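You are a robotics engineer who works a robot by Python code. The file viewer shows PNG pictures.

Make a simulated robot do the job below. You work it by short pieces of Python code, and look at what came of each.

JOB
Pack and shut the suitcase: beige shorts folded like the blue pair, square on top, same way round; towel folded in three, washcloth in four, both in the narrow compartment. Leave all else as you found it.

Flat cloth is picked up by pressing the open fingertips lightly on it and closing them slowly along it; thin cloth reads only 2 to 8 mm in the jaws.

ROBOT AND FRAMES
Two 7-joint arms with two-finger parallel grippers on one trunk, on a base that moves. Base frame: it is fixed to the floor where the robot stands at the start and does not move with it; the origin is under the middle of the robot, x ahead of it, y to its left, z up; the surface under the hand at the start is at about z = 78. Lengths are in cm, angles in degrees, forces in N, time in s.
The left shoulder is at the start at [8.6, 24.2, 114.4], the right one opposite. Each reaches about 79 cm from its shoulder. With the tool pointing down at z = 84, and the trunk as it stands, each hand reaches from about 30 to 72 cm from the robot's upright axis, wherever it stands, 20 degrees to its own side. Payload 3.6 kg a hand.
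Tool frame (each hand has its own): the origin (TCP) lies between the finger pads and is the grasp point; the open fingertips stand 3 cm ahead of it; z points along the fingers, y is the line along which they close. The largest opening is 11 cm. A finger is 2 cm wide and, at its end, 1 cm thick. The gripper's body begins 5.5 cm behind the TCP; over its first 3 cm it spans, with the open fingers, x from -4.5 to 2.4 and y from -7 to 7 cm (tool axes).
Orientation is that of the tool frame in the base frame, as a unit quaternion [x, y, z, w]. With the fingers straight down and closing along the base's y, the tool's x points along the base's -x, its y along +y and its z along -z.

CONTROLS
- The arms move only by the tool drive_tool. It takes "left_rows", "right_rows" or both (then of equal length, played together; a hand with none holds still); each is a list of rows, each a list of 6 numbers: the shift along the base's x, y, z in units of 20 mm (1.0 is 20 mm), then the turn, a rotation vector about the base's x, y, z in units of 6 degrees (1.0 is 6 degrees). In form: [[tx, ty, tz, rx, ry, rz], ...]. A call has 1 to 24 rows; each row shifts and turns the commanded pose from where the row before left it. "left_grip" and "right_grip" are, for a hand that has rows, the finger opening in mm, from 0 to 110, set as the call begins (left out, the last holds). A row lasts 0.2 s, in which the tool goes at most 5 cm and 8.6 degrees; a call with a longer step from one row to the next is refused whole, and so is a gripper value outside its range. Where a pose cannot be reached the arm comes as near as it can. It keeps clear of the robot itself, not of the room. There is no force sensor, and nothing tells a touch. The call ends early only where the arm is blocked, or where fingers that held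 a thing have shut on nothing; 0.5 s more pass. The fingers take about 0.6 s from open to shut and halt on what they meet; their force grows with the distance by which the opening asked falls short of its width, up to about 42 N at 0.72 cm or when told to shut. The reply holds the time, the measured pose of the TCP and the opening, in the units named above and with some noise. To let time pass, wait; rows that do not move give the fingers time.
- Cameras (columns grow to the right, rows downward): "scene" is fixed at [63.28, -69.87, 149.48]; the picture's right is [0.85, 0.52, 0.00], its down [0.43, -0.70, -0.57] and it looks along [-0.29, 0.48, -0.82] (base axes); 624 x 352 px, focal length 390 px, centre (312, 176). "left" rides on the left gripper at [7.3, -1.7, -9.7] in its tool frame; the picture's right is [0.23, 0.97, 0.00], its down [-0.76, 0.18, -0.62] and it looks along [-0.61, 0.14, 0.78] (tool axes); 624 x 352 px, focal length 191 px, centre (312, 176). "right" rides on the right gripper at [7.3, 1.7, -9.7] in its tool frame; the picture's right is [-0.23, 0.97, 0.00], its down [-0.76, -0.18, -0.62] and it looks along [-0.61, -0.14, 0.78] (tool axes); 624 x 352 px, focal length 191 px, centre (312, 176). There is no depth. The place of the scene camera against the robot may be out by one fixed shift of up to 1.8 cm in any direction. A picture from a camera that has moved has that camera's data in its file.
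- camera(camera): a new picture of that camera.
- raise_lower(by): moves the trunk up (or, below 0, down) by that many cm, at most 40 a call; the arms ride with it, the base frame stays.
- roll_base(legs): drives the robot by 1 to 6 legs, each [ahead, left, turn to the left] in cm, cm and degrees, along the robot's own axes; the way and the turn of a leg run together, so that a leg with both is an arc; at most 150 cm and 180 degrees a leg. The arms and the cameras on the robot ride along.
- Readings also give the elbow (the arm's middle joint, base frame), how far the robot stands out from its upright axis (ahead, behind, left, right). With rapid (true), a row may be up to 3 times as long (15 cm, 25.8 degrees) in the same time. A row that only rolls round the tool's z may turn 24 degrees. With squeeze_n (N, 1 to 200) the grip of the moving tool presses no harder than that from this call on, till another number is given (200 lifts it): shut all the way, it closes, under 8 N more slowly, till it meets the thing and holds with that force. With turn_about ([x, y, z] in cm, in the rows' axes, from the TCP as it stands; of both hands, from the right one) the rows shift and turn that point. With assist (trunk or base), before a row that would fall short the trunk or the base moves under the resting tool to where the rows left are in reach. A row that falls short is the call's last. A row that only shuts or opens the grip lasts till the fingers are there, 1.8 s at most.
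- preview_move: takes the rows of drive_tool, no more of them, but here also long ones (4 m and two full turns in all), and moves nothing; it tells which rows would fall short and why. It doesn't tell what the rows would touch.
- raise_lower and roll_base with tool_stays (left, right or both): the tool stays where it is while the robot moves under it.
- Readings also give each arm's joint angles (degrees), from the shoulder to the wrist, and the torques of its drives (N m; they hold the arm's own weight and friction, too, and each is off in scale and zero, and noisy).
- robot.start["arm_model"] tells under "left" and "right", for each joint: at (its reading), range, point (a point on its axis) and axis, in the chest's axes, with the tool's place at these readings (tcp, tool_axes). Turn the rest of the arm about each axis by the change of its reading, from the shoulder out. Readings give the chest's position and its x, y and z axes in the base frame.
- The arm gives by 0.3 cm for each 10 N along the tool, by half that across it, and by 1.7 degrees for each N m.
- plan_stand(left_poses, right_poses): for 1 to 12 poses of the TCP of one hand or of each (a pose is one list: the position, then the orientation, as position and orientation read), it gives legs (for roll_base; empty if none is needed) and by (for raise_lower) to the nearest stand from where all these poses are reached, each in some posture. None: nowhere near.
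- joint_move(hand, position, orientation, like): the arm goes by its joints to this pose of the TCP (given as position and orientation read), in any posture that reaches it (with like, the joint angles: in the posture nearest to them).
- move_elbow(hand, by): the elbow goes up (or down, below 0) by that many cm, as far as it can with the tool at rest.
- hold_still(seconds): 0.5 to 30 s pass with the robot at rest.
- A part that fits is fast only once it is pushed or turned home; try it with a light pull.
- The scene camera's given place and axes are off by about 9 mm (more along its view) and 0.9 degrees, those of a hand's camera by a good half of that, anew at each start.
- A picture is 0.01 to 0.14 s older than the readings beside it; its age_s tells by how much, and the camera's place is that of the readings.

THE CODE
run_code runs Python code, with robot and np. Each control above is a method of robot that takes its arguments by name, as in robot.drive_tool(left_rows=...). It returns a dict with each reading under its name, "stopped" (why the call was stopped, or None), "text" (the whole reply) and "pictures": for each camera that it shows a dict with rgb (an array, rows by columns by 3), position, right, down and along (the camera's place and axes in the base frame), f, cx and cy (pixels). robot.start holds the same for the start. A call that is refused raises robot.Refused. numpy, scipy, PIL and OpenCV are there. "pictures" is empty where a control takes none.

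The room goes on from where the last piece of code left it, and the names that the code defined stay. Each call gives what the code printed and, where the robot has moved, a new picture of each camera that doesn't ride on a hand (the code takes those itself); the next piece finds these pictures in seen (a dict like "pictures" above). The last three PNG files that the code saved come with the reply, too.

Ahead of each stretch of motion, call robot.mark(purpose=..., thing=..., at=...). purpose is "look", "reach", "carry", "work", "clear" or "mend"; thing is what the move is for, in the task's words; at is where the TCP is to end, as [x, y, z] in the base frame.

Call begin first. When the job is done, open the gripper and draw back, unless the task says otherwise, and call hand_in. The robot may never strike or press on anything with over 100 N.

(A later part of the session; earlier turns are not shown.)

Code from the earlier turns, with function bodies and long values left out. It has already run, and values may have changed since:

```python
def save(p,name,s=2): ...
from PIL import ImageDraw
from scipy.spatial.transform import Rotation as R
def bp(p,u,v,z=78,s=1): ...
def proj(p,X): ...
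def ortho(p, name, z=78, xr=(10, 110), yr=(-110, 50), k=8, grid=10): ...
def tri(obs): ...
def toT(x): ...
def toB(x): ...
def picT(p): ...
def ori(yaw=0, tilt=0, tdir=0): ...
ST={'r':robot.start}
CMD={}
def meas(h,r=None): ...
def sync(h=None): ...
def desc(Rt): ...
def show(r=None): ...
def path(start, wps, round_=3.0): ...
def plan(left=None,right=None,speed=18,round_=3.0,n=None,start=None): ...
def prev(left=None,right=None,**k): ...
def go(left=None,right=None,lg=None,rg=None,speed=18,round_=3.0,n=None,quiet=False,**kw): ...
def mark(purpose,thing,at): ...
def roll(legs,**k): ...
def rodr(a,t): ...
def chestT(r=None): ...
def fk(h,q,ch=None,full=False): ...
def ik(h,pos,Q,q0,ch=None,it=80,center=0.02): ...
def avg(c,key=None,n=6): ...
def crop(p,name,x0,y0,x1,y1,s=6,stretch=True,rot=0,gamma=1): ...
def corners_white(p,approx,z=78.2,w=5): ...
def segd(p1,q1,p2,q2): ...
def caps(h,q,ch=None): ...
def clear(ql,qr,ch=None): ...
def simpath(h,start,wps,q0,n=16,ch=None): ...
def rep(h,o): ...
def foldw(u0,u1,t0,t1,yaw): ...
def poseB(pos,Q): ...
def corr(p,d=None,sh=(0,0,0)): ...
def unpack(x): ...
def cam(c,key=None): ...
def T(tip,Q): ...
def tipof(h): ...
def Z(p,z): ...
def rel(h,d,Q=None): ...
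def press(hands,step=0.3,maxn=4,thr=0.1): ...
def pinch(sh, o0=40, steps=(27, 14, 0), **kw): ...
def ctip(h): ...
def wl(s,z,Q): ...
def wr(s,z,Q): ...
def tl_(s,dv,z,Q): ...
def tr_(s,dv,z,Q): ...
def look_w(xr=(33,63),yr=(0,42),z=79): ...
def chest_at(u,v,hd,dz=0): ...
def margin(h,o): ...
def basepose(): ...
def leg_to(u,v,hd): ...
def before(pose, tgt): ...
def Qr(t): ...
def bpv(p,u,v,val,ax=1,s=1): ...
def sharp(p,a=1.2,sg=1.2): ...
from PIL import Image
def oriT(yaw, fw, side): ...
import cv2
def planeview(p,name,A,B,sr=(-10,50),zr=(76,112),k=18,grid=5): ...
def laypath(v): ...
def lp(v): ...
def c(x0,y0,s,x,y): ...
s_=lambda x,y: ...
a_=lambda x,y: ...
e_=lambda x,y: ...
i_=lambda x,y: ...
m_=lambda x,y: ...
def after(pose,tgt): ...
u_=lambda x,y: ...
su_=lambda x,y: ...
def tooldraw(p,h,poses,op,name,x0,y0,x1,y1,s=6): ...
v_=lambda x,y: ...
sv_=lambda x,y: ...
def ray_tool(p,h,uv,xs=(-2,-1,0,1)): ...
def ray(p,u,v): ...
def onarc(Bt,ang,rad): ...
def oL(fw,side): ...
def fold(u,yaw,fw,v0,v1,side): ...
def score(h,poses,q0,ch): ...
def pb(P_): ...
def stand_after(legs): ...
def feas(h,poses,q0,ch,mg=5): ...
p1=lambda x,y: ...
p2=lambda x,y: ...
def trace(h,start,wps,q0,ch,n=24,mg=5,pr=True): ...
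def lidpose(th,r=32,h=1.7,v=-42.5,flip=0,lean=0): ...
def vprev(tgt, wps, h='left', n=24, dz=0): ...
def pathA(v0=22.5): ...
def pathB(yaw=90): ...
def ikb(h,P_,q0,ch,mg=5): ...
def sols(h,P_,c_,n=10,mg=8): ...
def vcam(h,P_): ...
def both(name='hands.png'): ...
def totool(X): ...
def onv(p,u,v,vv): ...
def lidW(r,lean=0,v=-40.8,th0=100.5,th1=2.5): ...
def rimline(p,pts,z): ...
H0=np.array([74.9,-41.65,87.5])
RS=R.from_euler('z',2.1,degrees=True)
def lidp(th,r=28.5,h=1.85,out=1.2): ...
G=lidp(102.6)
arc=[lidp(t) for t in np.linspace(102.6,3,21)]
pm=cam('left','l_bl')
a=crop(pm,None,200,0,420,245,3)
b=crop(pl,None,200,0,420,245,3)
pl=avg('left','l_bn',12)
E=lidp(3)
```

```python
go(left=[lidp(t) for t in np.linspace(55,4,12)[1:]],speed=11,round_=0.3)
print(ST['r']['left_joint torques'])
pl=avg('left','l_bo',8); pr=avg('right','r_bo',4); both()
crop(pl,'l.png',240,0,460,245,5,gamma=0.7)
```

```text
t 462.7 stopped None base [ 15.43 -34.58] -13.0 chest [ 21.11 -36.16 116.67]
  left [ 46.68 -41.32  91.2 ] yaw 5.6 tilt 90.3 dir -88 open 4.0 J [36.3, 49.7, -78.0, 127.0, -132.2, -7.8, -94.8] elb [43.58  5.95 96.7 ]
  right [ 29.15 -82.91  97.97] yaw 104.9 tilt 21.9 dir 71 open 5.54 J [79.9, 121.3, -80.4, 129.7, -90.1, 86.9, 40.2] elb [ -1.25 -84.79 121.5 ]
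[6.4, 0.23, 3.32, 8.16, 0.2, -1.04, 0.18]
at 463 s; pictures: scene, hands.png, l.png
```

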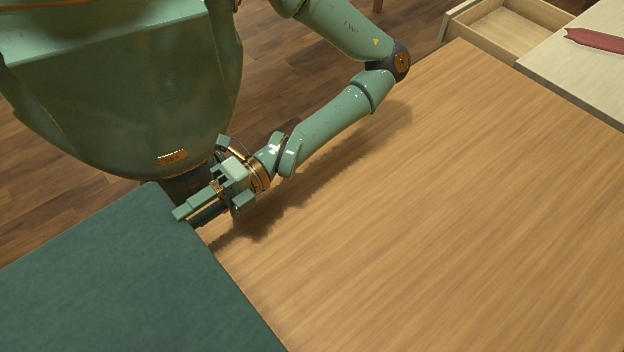

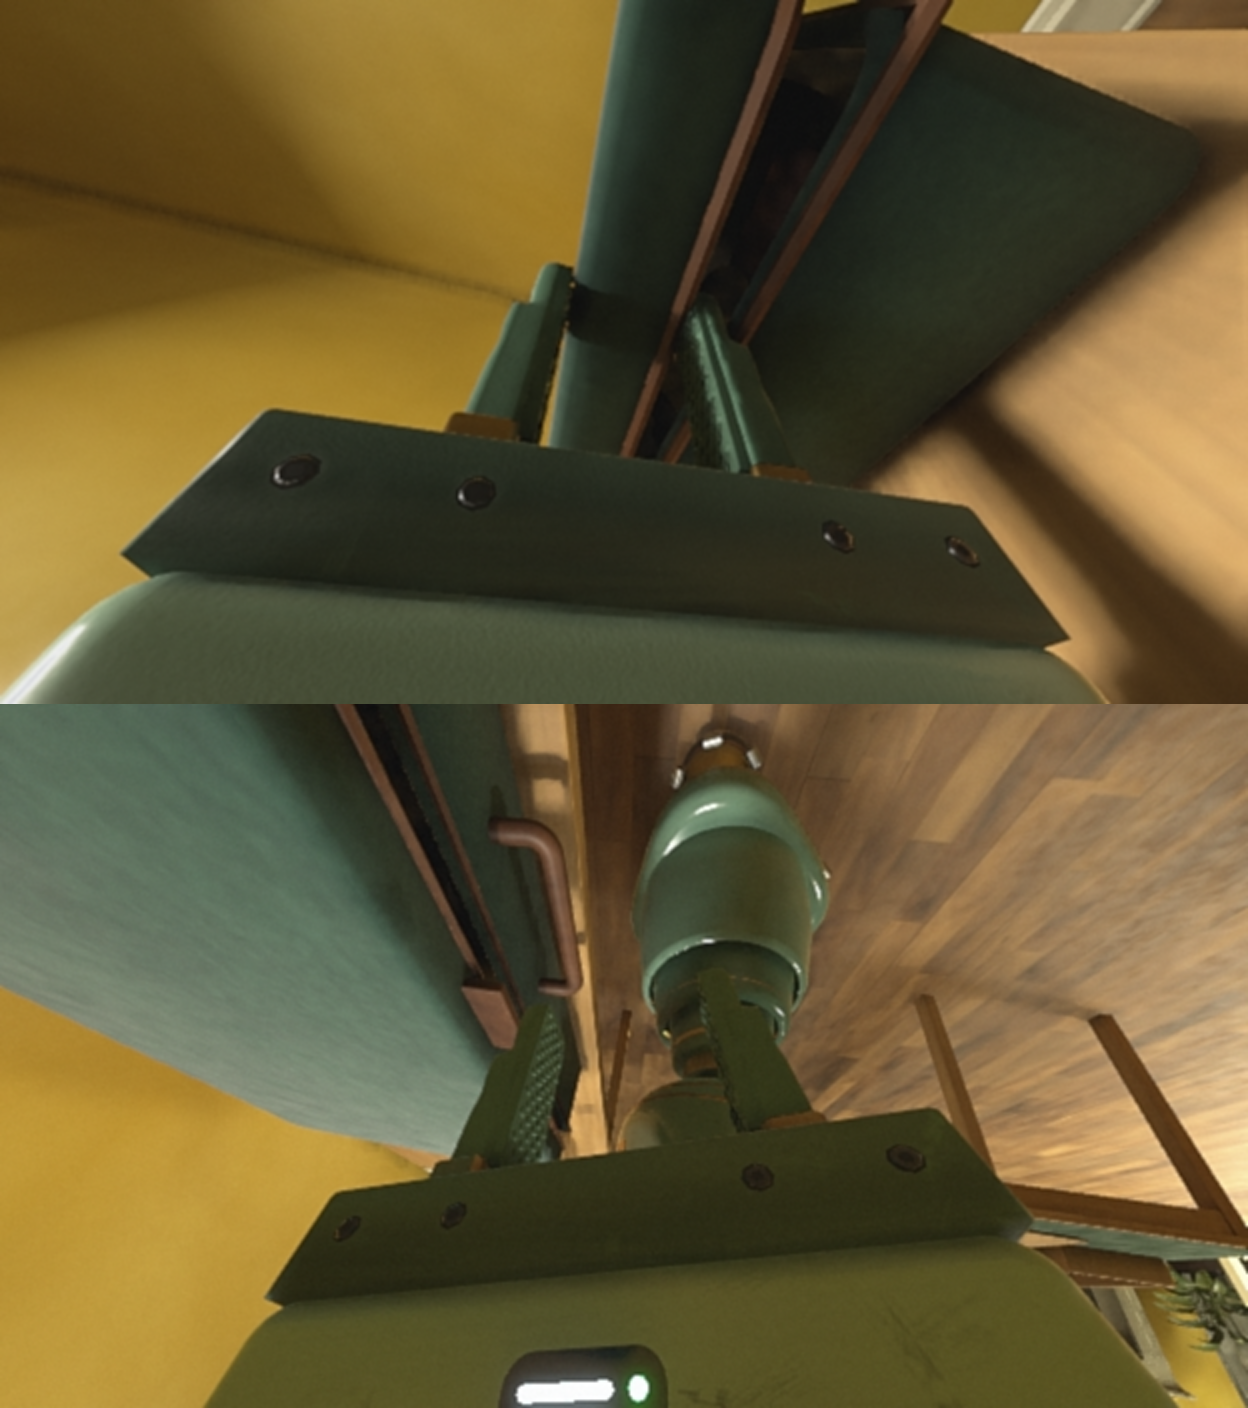

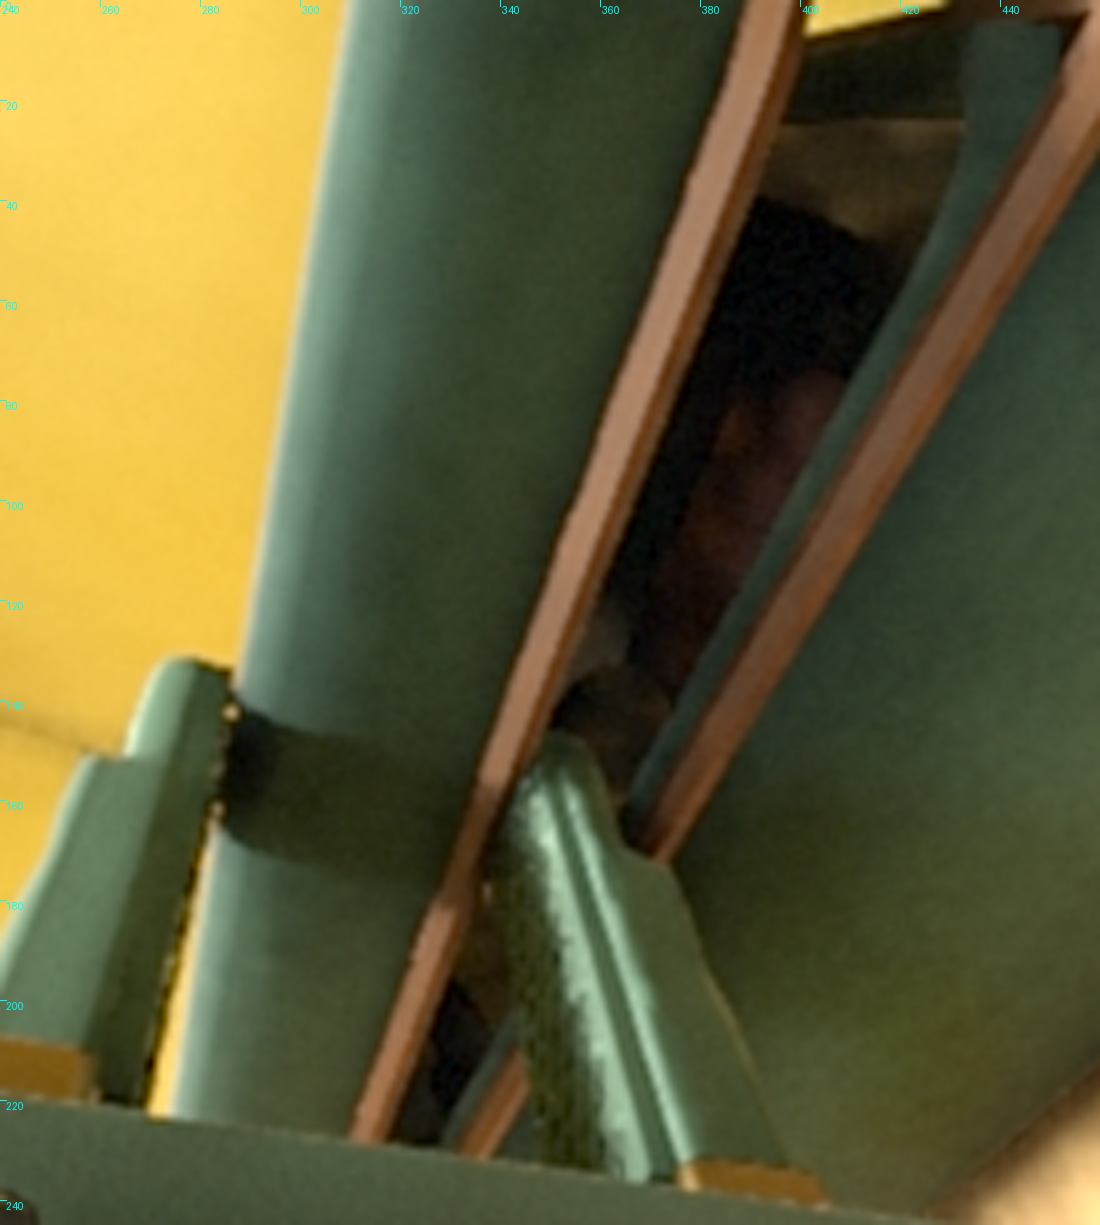

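```python
print('lid edge',onv(pl,343,160,-42.5),onv(pl,400,10,-42.8),onv(pl,317,228,-42.2))
print('base edge',onv(pl,367,168,-42.8),onv(pl,455,10,-43.1),onv(pl,333,230,-42.5))
print('finger',tipof('left'))
p_,Q_=CMD['left']
out1=(p_+RS.apply([0,4,0]),Q_)
out2=(p_+RS.apply([3,6,2]),Q_)
prev(left=[out1]); prev(left=[out1,out2])
```

```text
lid edge [ 45.78 -42.5   89.27] [ 38.51 -42.8   89.75] [ 52.87 -42.2   88.81]
base edge [ 46.13 -42.8   87.37] [ 37.86 -43.1   87.51] [ 53.16 -42.5   87.23]
finger [ 46.8  -44.32  91.22]
every row is in reach
every row is in reach
at 463 s; pictures: scene
```

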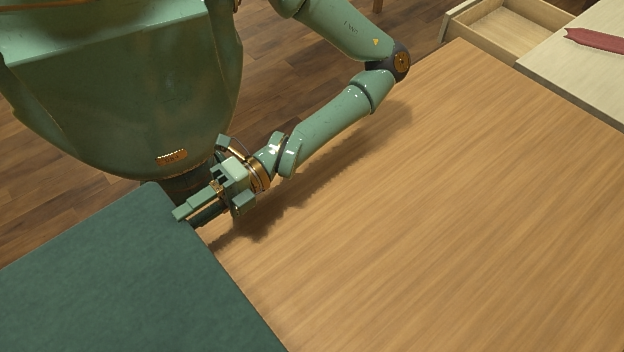

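```python
mark('clear','suitcase lid',out1[0])
go(left=[out1],lg=50,n=6,squeeze_n=200)
print(ST['r']['left_joint torques'])
pl=avg('left','l_bp',8); pr=avg('right','r_bp',6); both()
crop(pl,'l.png',240,0,460,245,5,gamma=0.7)
```

```text
t 464.3 stopped None base [ 15.43 -34.58] -13.0 chest [ 21.05 -36.2  116.67]
  left [ 46.45 -37.45  91.3 ] yaw 6.3 tilt 90.3 dir -88 open 4.99 J [40.1, 58.0, -84.1, 129.4, -132.5, -16.0, -88.7] elb [ 43.59   8.99 100.21]
  right [ 29.11 -82.93  97.95] yaw 104.9 tilt 21.9 dir 71 open 5.54 J [79.9, 121.3, -80.4, 129.7, -90.1, 86.9, 40.2] elb [ -1.24 -84.77 121.4 ]
[7.24, 3.81, 3.63, 5.26, 0.1, -0.73, -0.03]
at 464 s; pictures: scene, hands.png, l.png
```

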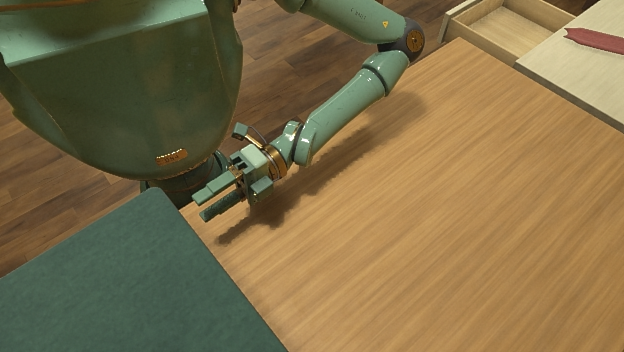

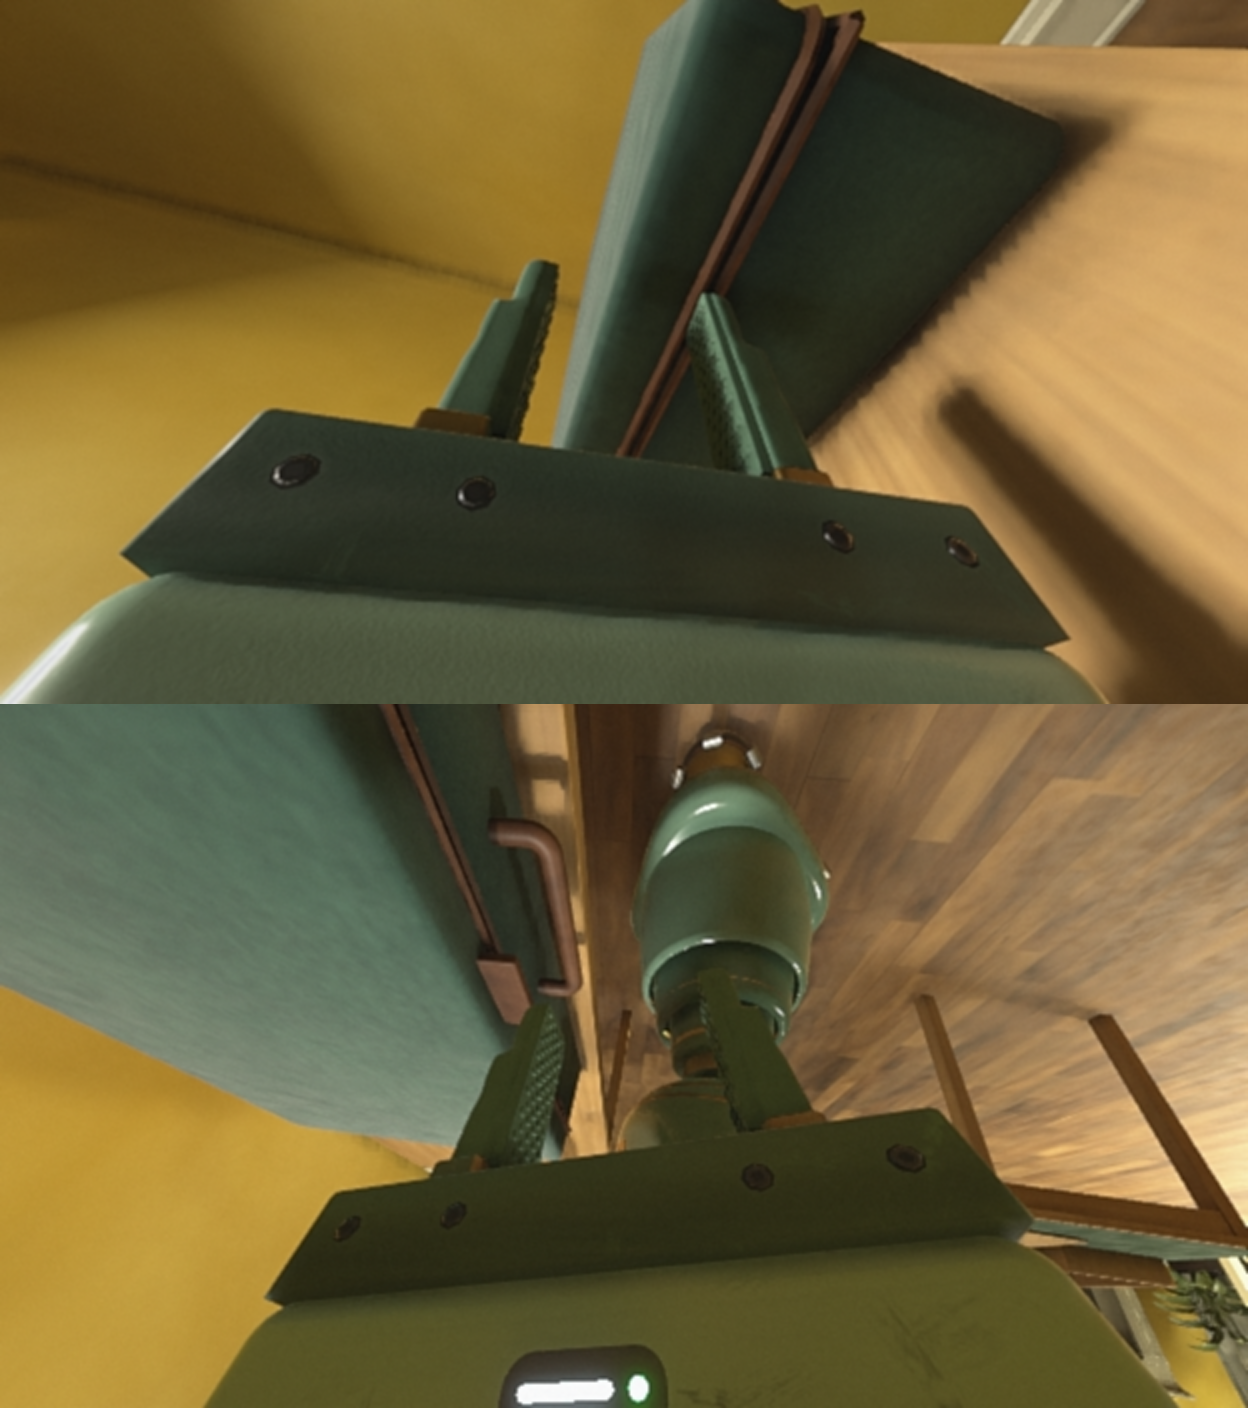

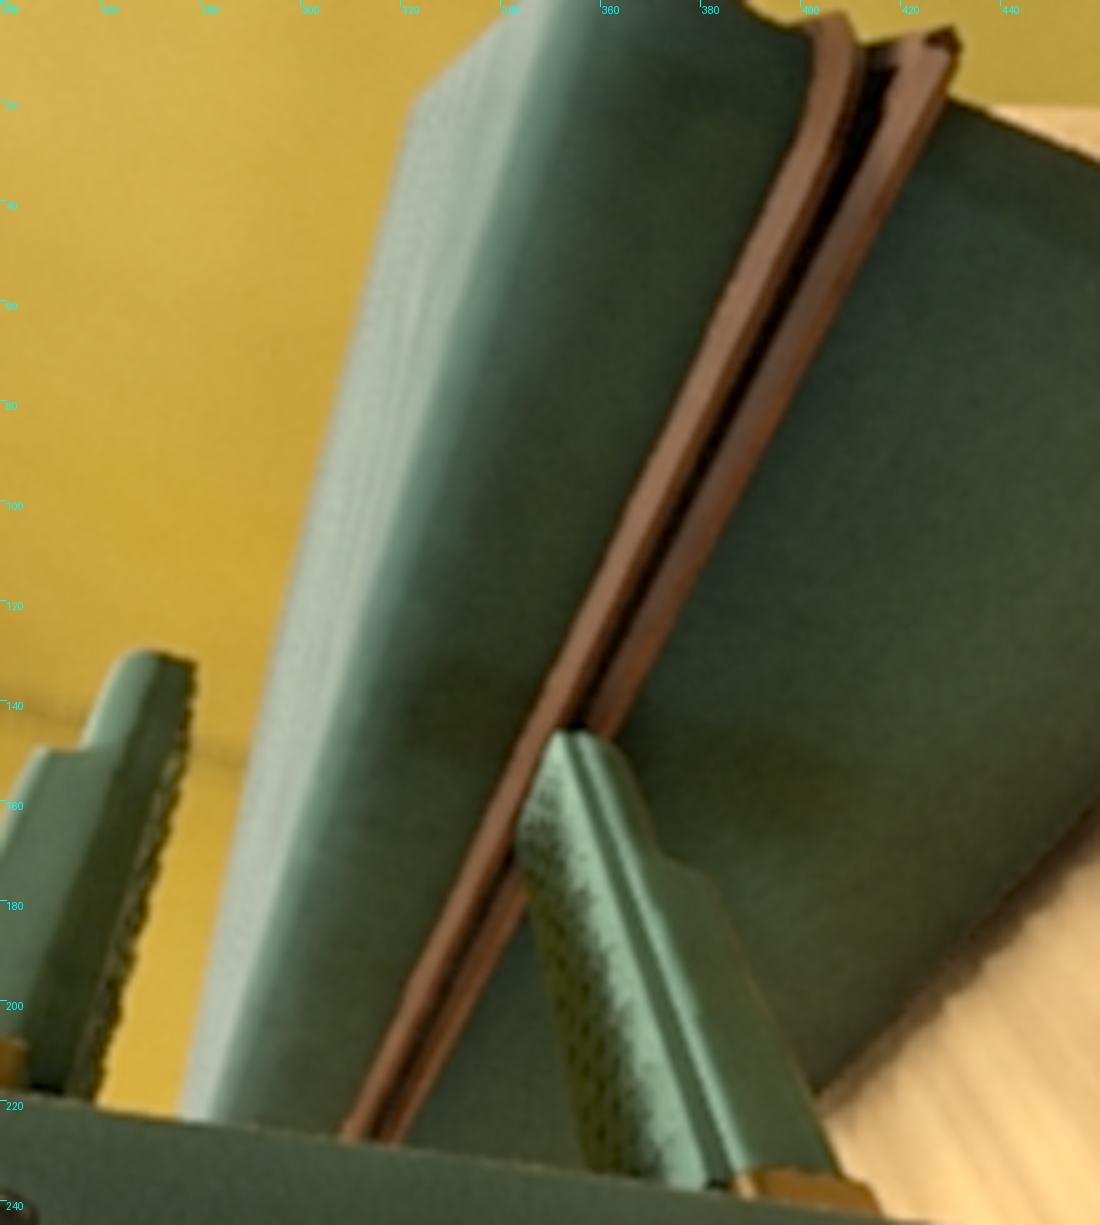

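```python
pl=avg('left','l_bp',16)
def sideview(p,name,ur=(35,62),zr=(84,93),k=50):
    us=ur[0]+(np.arange(int((ur[1]-ur[0])*k))+.5)/k; zs=zr[1]-(np.arange(int((zr[1]-zr[0])*k))+.5)/k
    U,Zz=np.meshgrid(us,zs); V=-41.65+(U-74.9)*np.tan(np.radians(2.1))
    uv,w=proj(p,np.stack([U,V,Zz],-1))
    im=cv2.remap(p['rgb'].astype('f'),uv[...,0].astype('f')-.5,uv[...,1].astype('f')-.5,cv2.INTER_CUBIC)
    im=255*np.clip(im/180,0,1)**0.7
    I=Image.fromarray(im.astype('uint8')); d=ImageDraw.Draw(I,'RGBA')
    for z in range(zr[0],zr[1]+1): d.line([(0,(zr[1]-z)*k),(I.width,(zr[1]-z)*k)],fill=(0,255,255,50)); d.text((2,(zr[1]-z)*k),str(z),fill='yellow')
    for u in range(ur[0],ur[1]+1,2): d.text(((u-ur[0])*k,2),str(u),fill='yellow')
    I.save(name); return im,us,zs
im,us,zs=sideview(pl,'side.png')
for u in (39.5,41,43,45,50,52,54,55):
    j=np.argmin(abs(us-u)); col=(im[:,j-15:j+15,0]-im[:,j-15:j+15,1]).mean(1); m=(zs>86)&(zs<89.5)
    on=col>0.5*col[m].max(); idx=np.where(on&m)[0]
    br=np.where(np.diff(idx)>1)[0]
    print(u,'top',zs[idx[0]].round(2),'bottom',zs[idx[-1]].round(2),'span',(zs[idx[0]]-zs[idx[-1]]).round(2),[(zs[idx[b]].round(2),zs[idx[b+1]].round(2)) for b in br])
crop(pr,'r.png',170,0,310,230,5,gamma=0.8)
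```

```text
39.5 top 88.25 bottom 86.83 span 1.42 [(np.float64(87.65), np.float64(87.33))]
41 top 88.23 bottom 86.81 span 1.42 [(np.float64(87.63), np.float64(87.31))]
43 top 88.23 bottom 86.81 span 1.42 [(np.float64(87.61), np.float64(87.27))]
45 top 88.21 bottom 86.77 span 1.44 [(np.float64(87.61), np.float64(87.31))]
50 top 88.19 bottom 86.85 span 1.34 [(np.float64(87.57), np.float64(87.27))]
52 top 88.19 bottom 86.73 span 1.46 [(np.float64(87.57), np.float64(87.25))]
54 top 88.17 bottom 86.69 span 1.48 [(np.float64(87.53), np.float64(87.23))]
55 top 88.17 bottom 86.69 span 1.48 [(np.float64(87.51), np.float64(87.21))]
at 464 s; pictures: side.png, r.png
```

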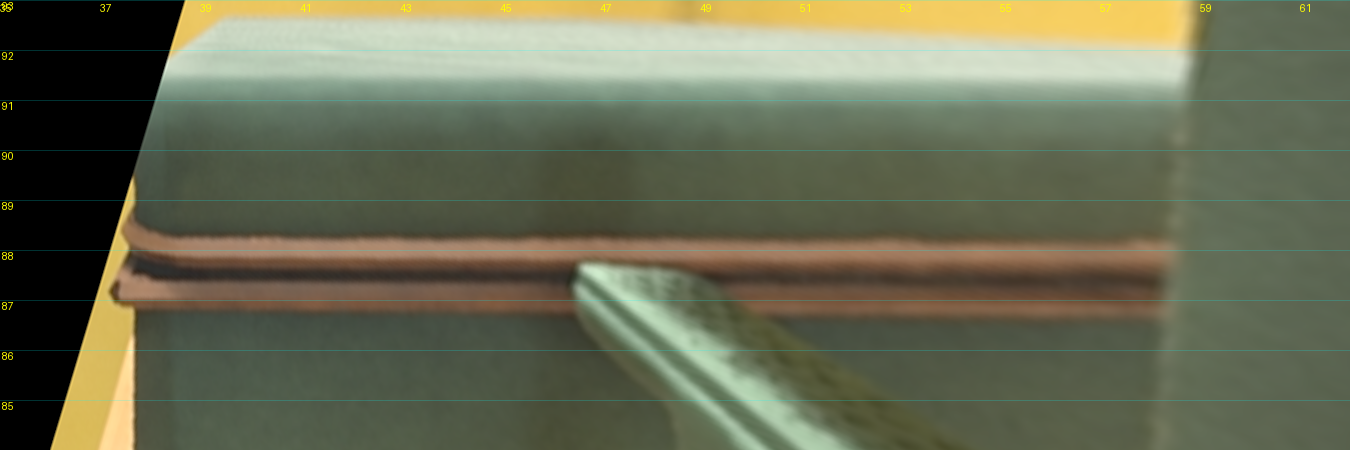

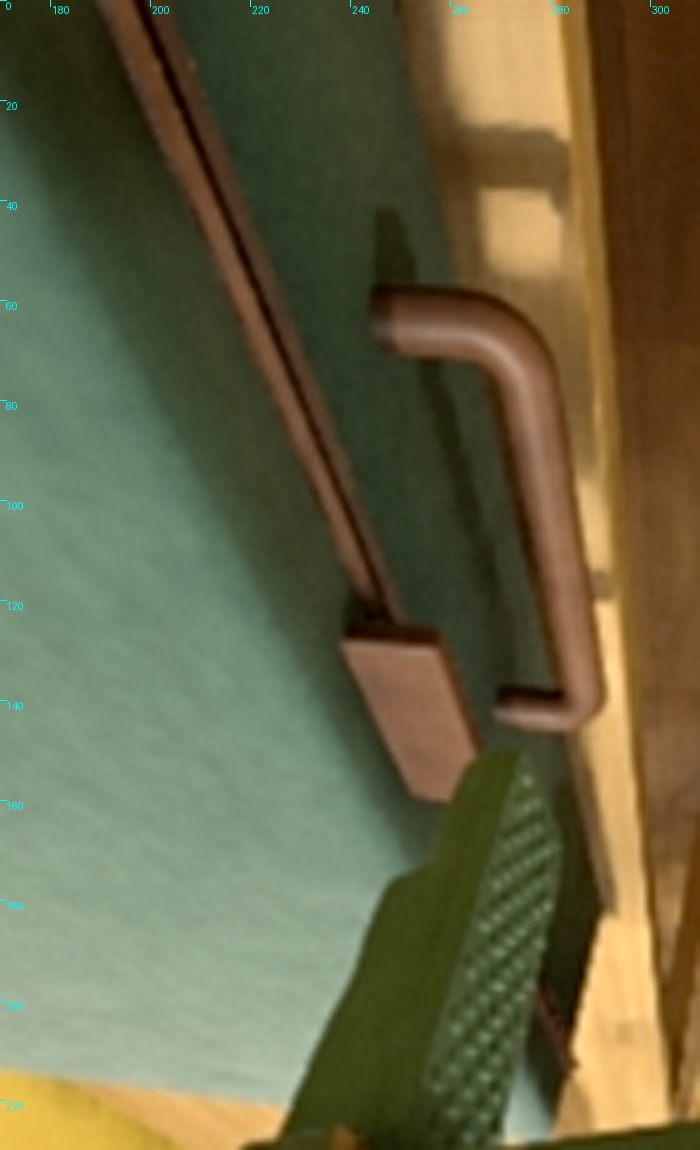

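```python
p_,Q_=CMD['left']
Lq=R.from_euler('z',18,degrees=True)*Q_
Lw=[(p_+[4,5,2],R.from_euler('z',6,degrees=True)*Q_),(np.array([58,-24,97.]),Lq)]
Rw=[(CMD['right'][0]+[-5,-3,3],None)]
r=prev(left=Lw,right=Rw)
if 'every row' in r['text']:
    mark('clear','suitcase',Lw[-1][0])
    go(left=Lw,right=Rw,speed=16)
    pl=avg('left','l_bq',6); pr=avg('right','r_bq',6); both()
```

```text
every row is in reach
t 466.6 stopped None base [ 15.43 -34.58] -13.0 chest [ 21.04 -36.19 116.67]
  left [ 57.97 -23.99  96.97] yaw 24.2 tilt 90.2 dir -70 open 4.99 J [44.0, 83.2, -76.5, 129.5, -123.0, -31.5, -71.5] elb [ 39.34  15.92 111.41]
  right [ 24.09 -85.95 100.98] yaw 104.9 tilt 21.9 dir 71 open 5.54 J [77.7, 130.8, -77.0, 125.4, -86.7, 94.5, 24.7] elb [ -4.37 -81.29 123.82]
at 467 s; pictures: scene, hands.png
```

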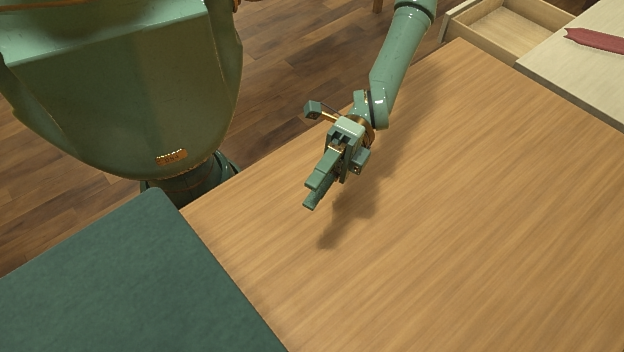

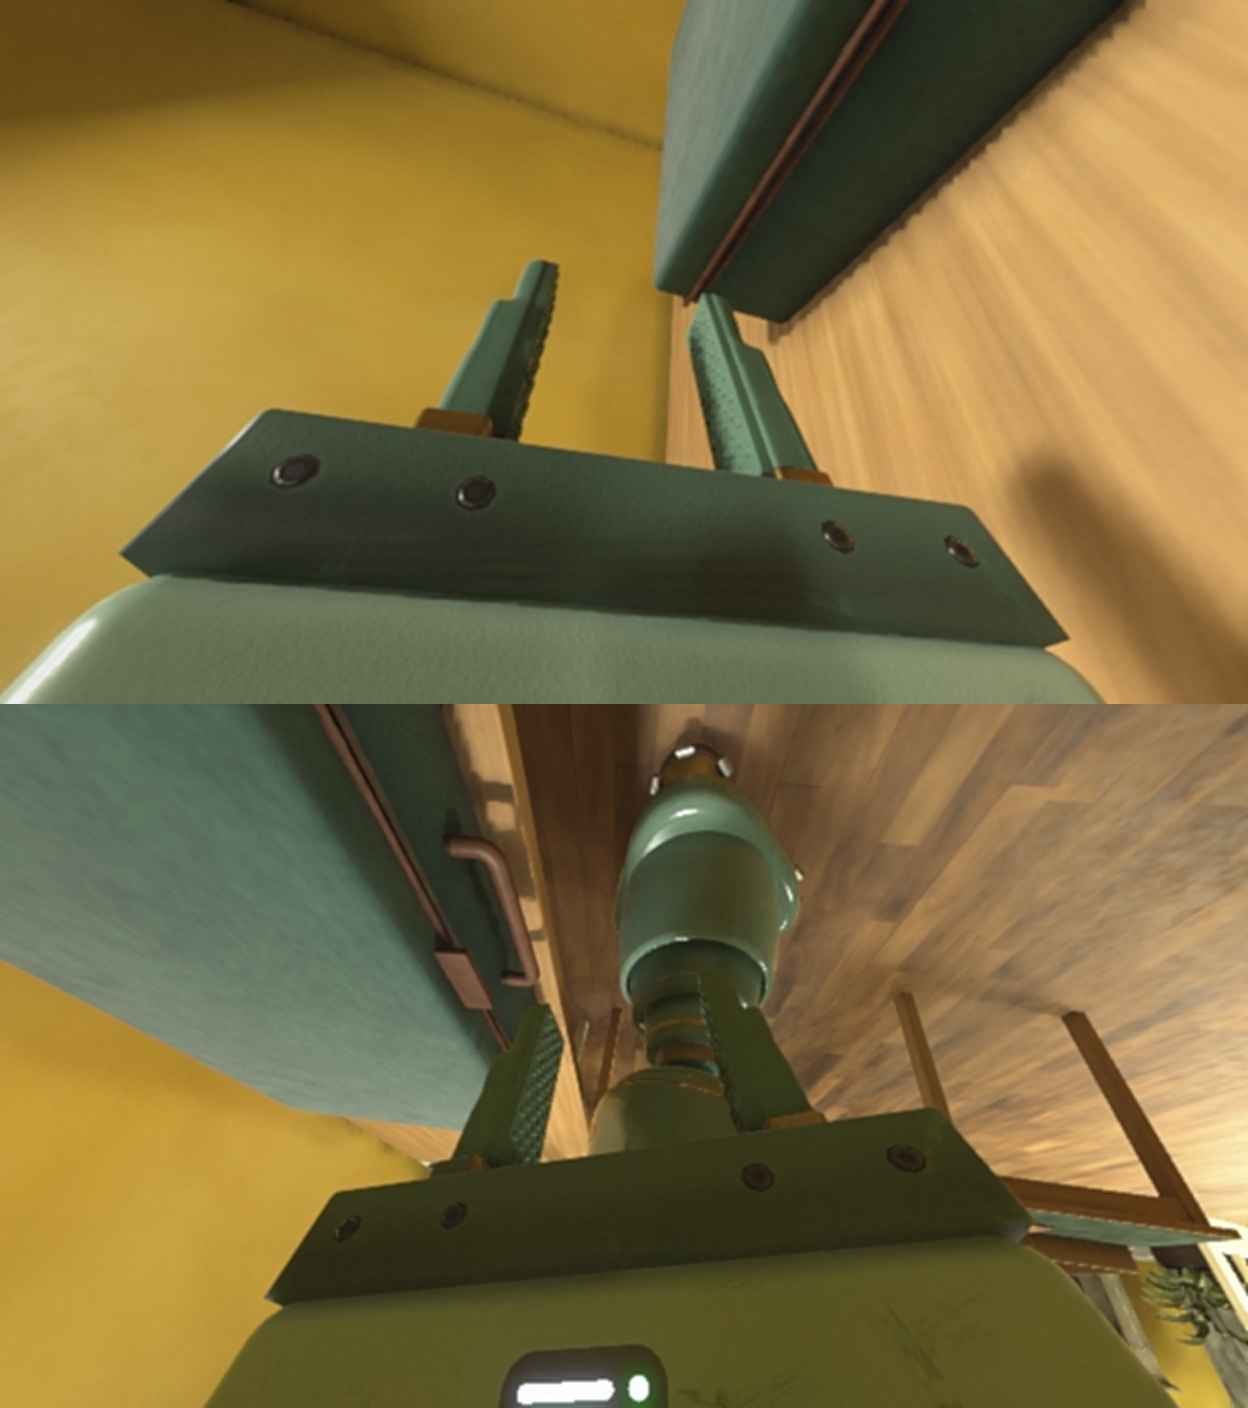

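```python
a=robot.start['pictures']['scene']['rgb']; b=cam('scene')['rgb']
Image.fromarray(np.vstack([cv2.resize(np.asarray(x,'uint8'),None,fx=1.6,fy=1.6,interpolation=cv2.INTER_CUBIC) for x in (a,b)])).save('cmp.png')
```

```text
at 467 s; pictures: cmp.png
```

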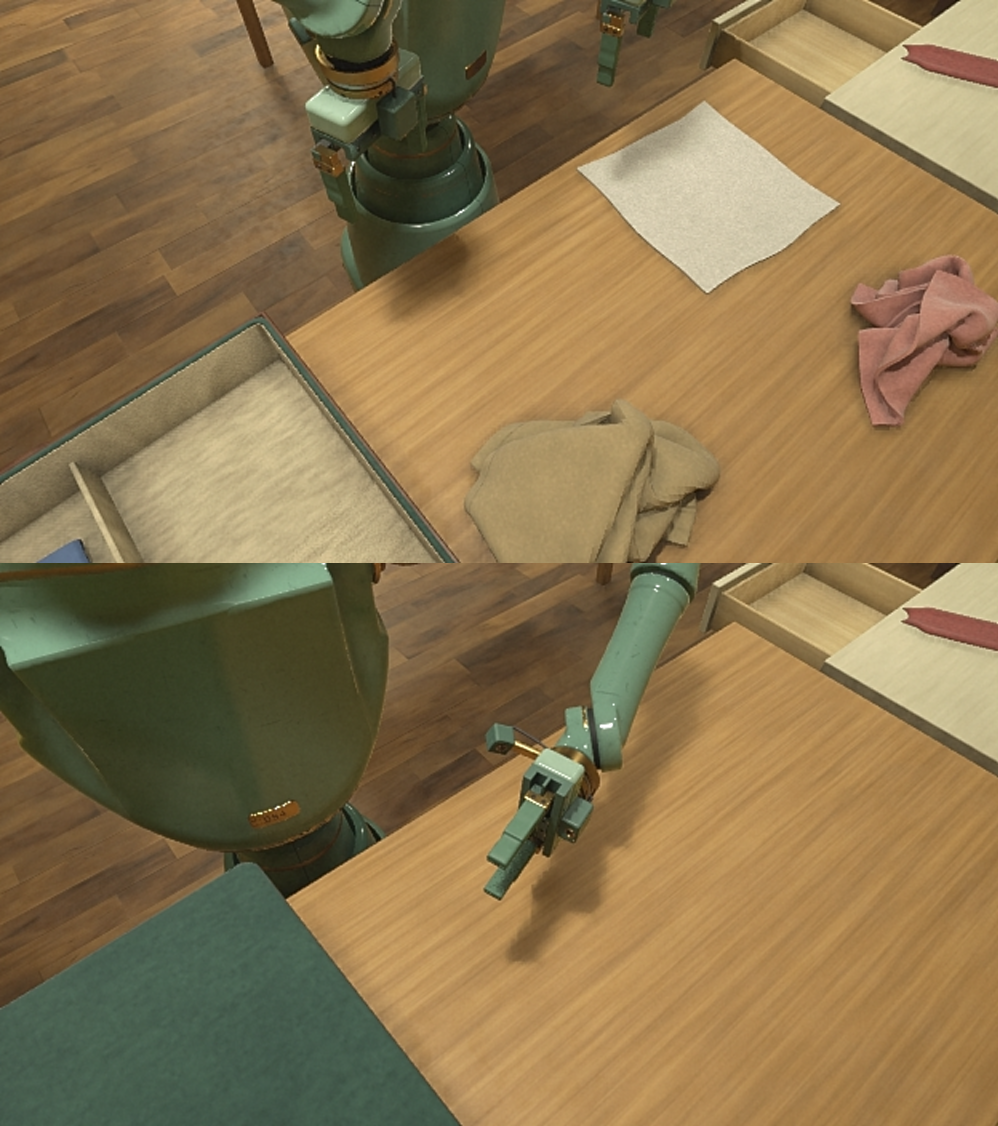

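Request:
hand_in()

```text
Handed in.
```

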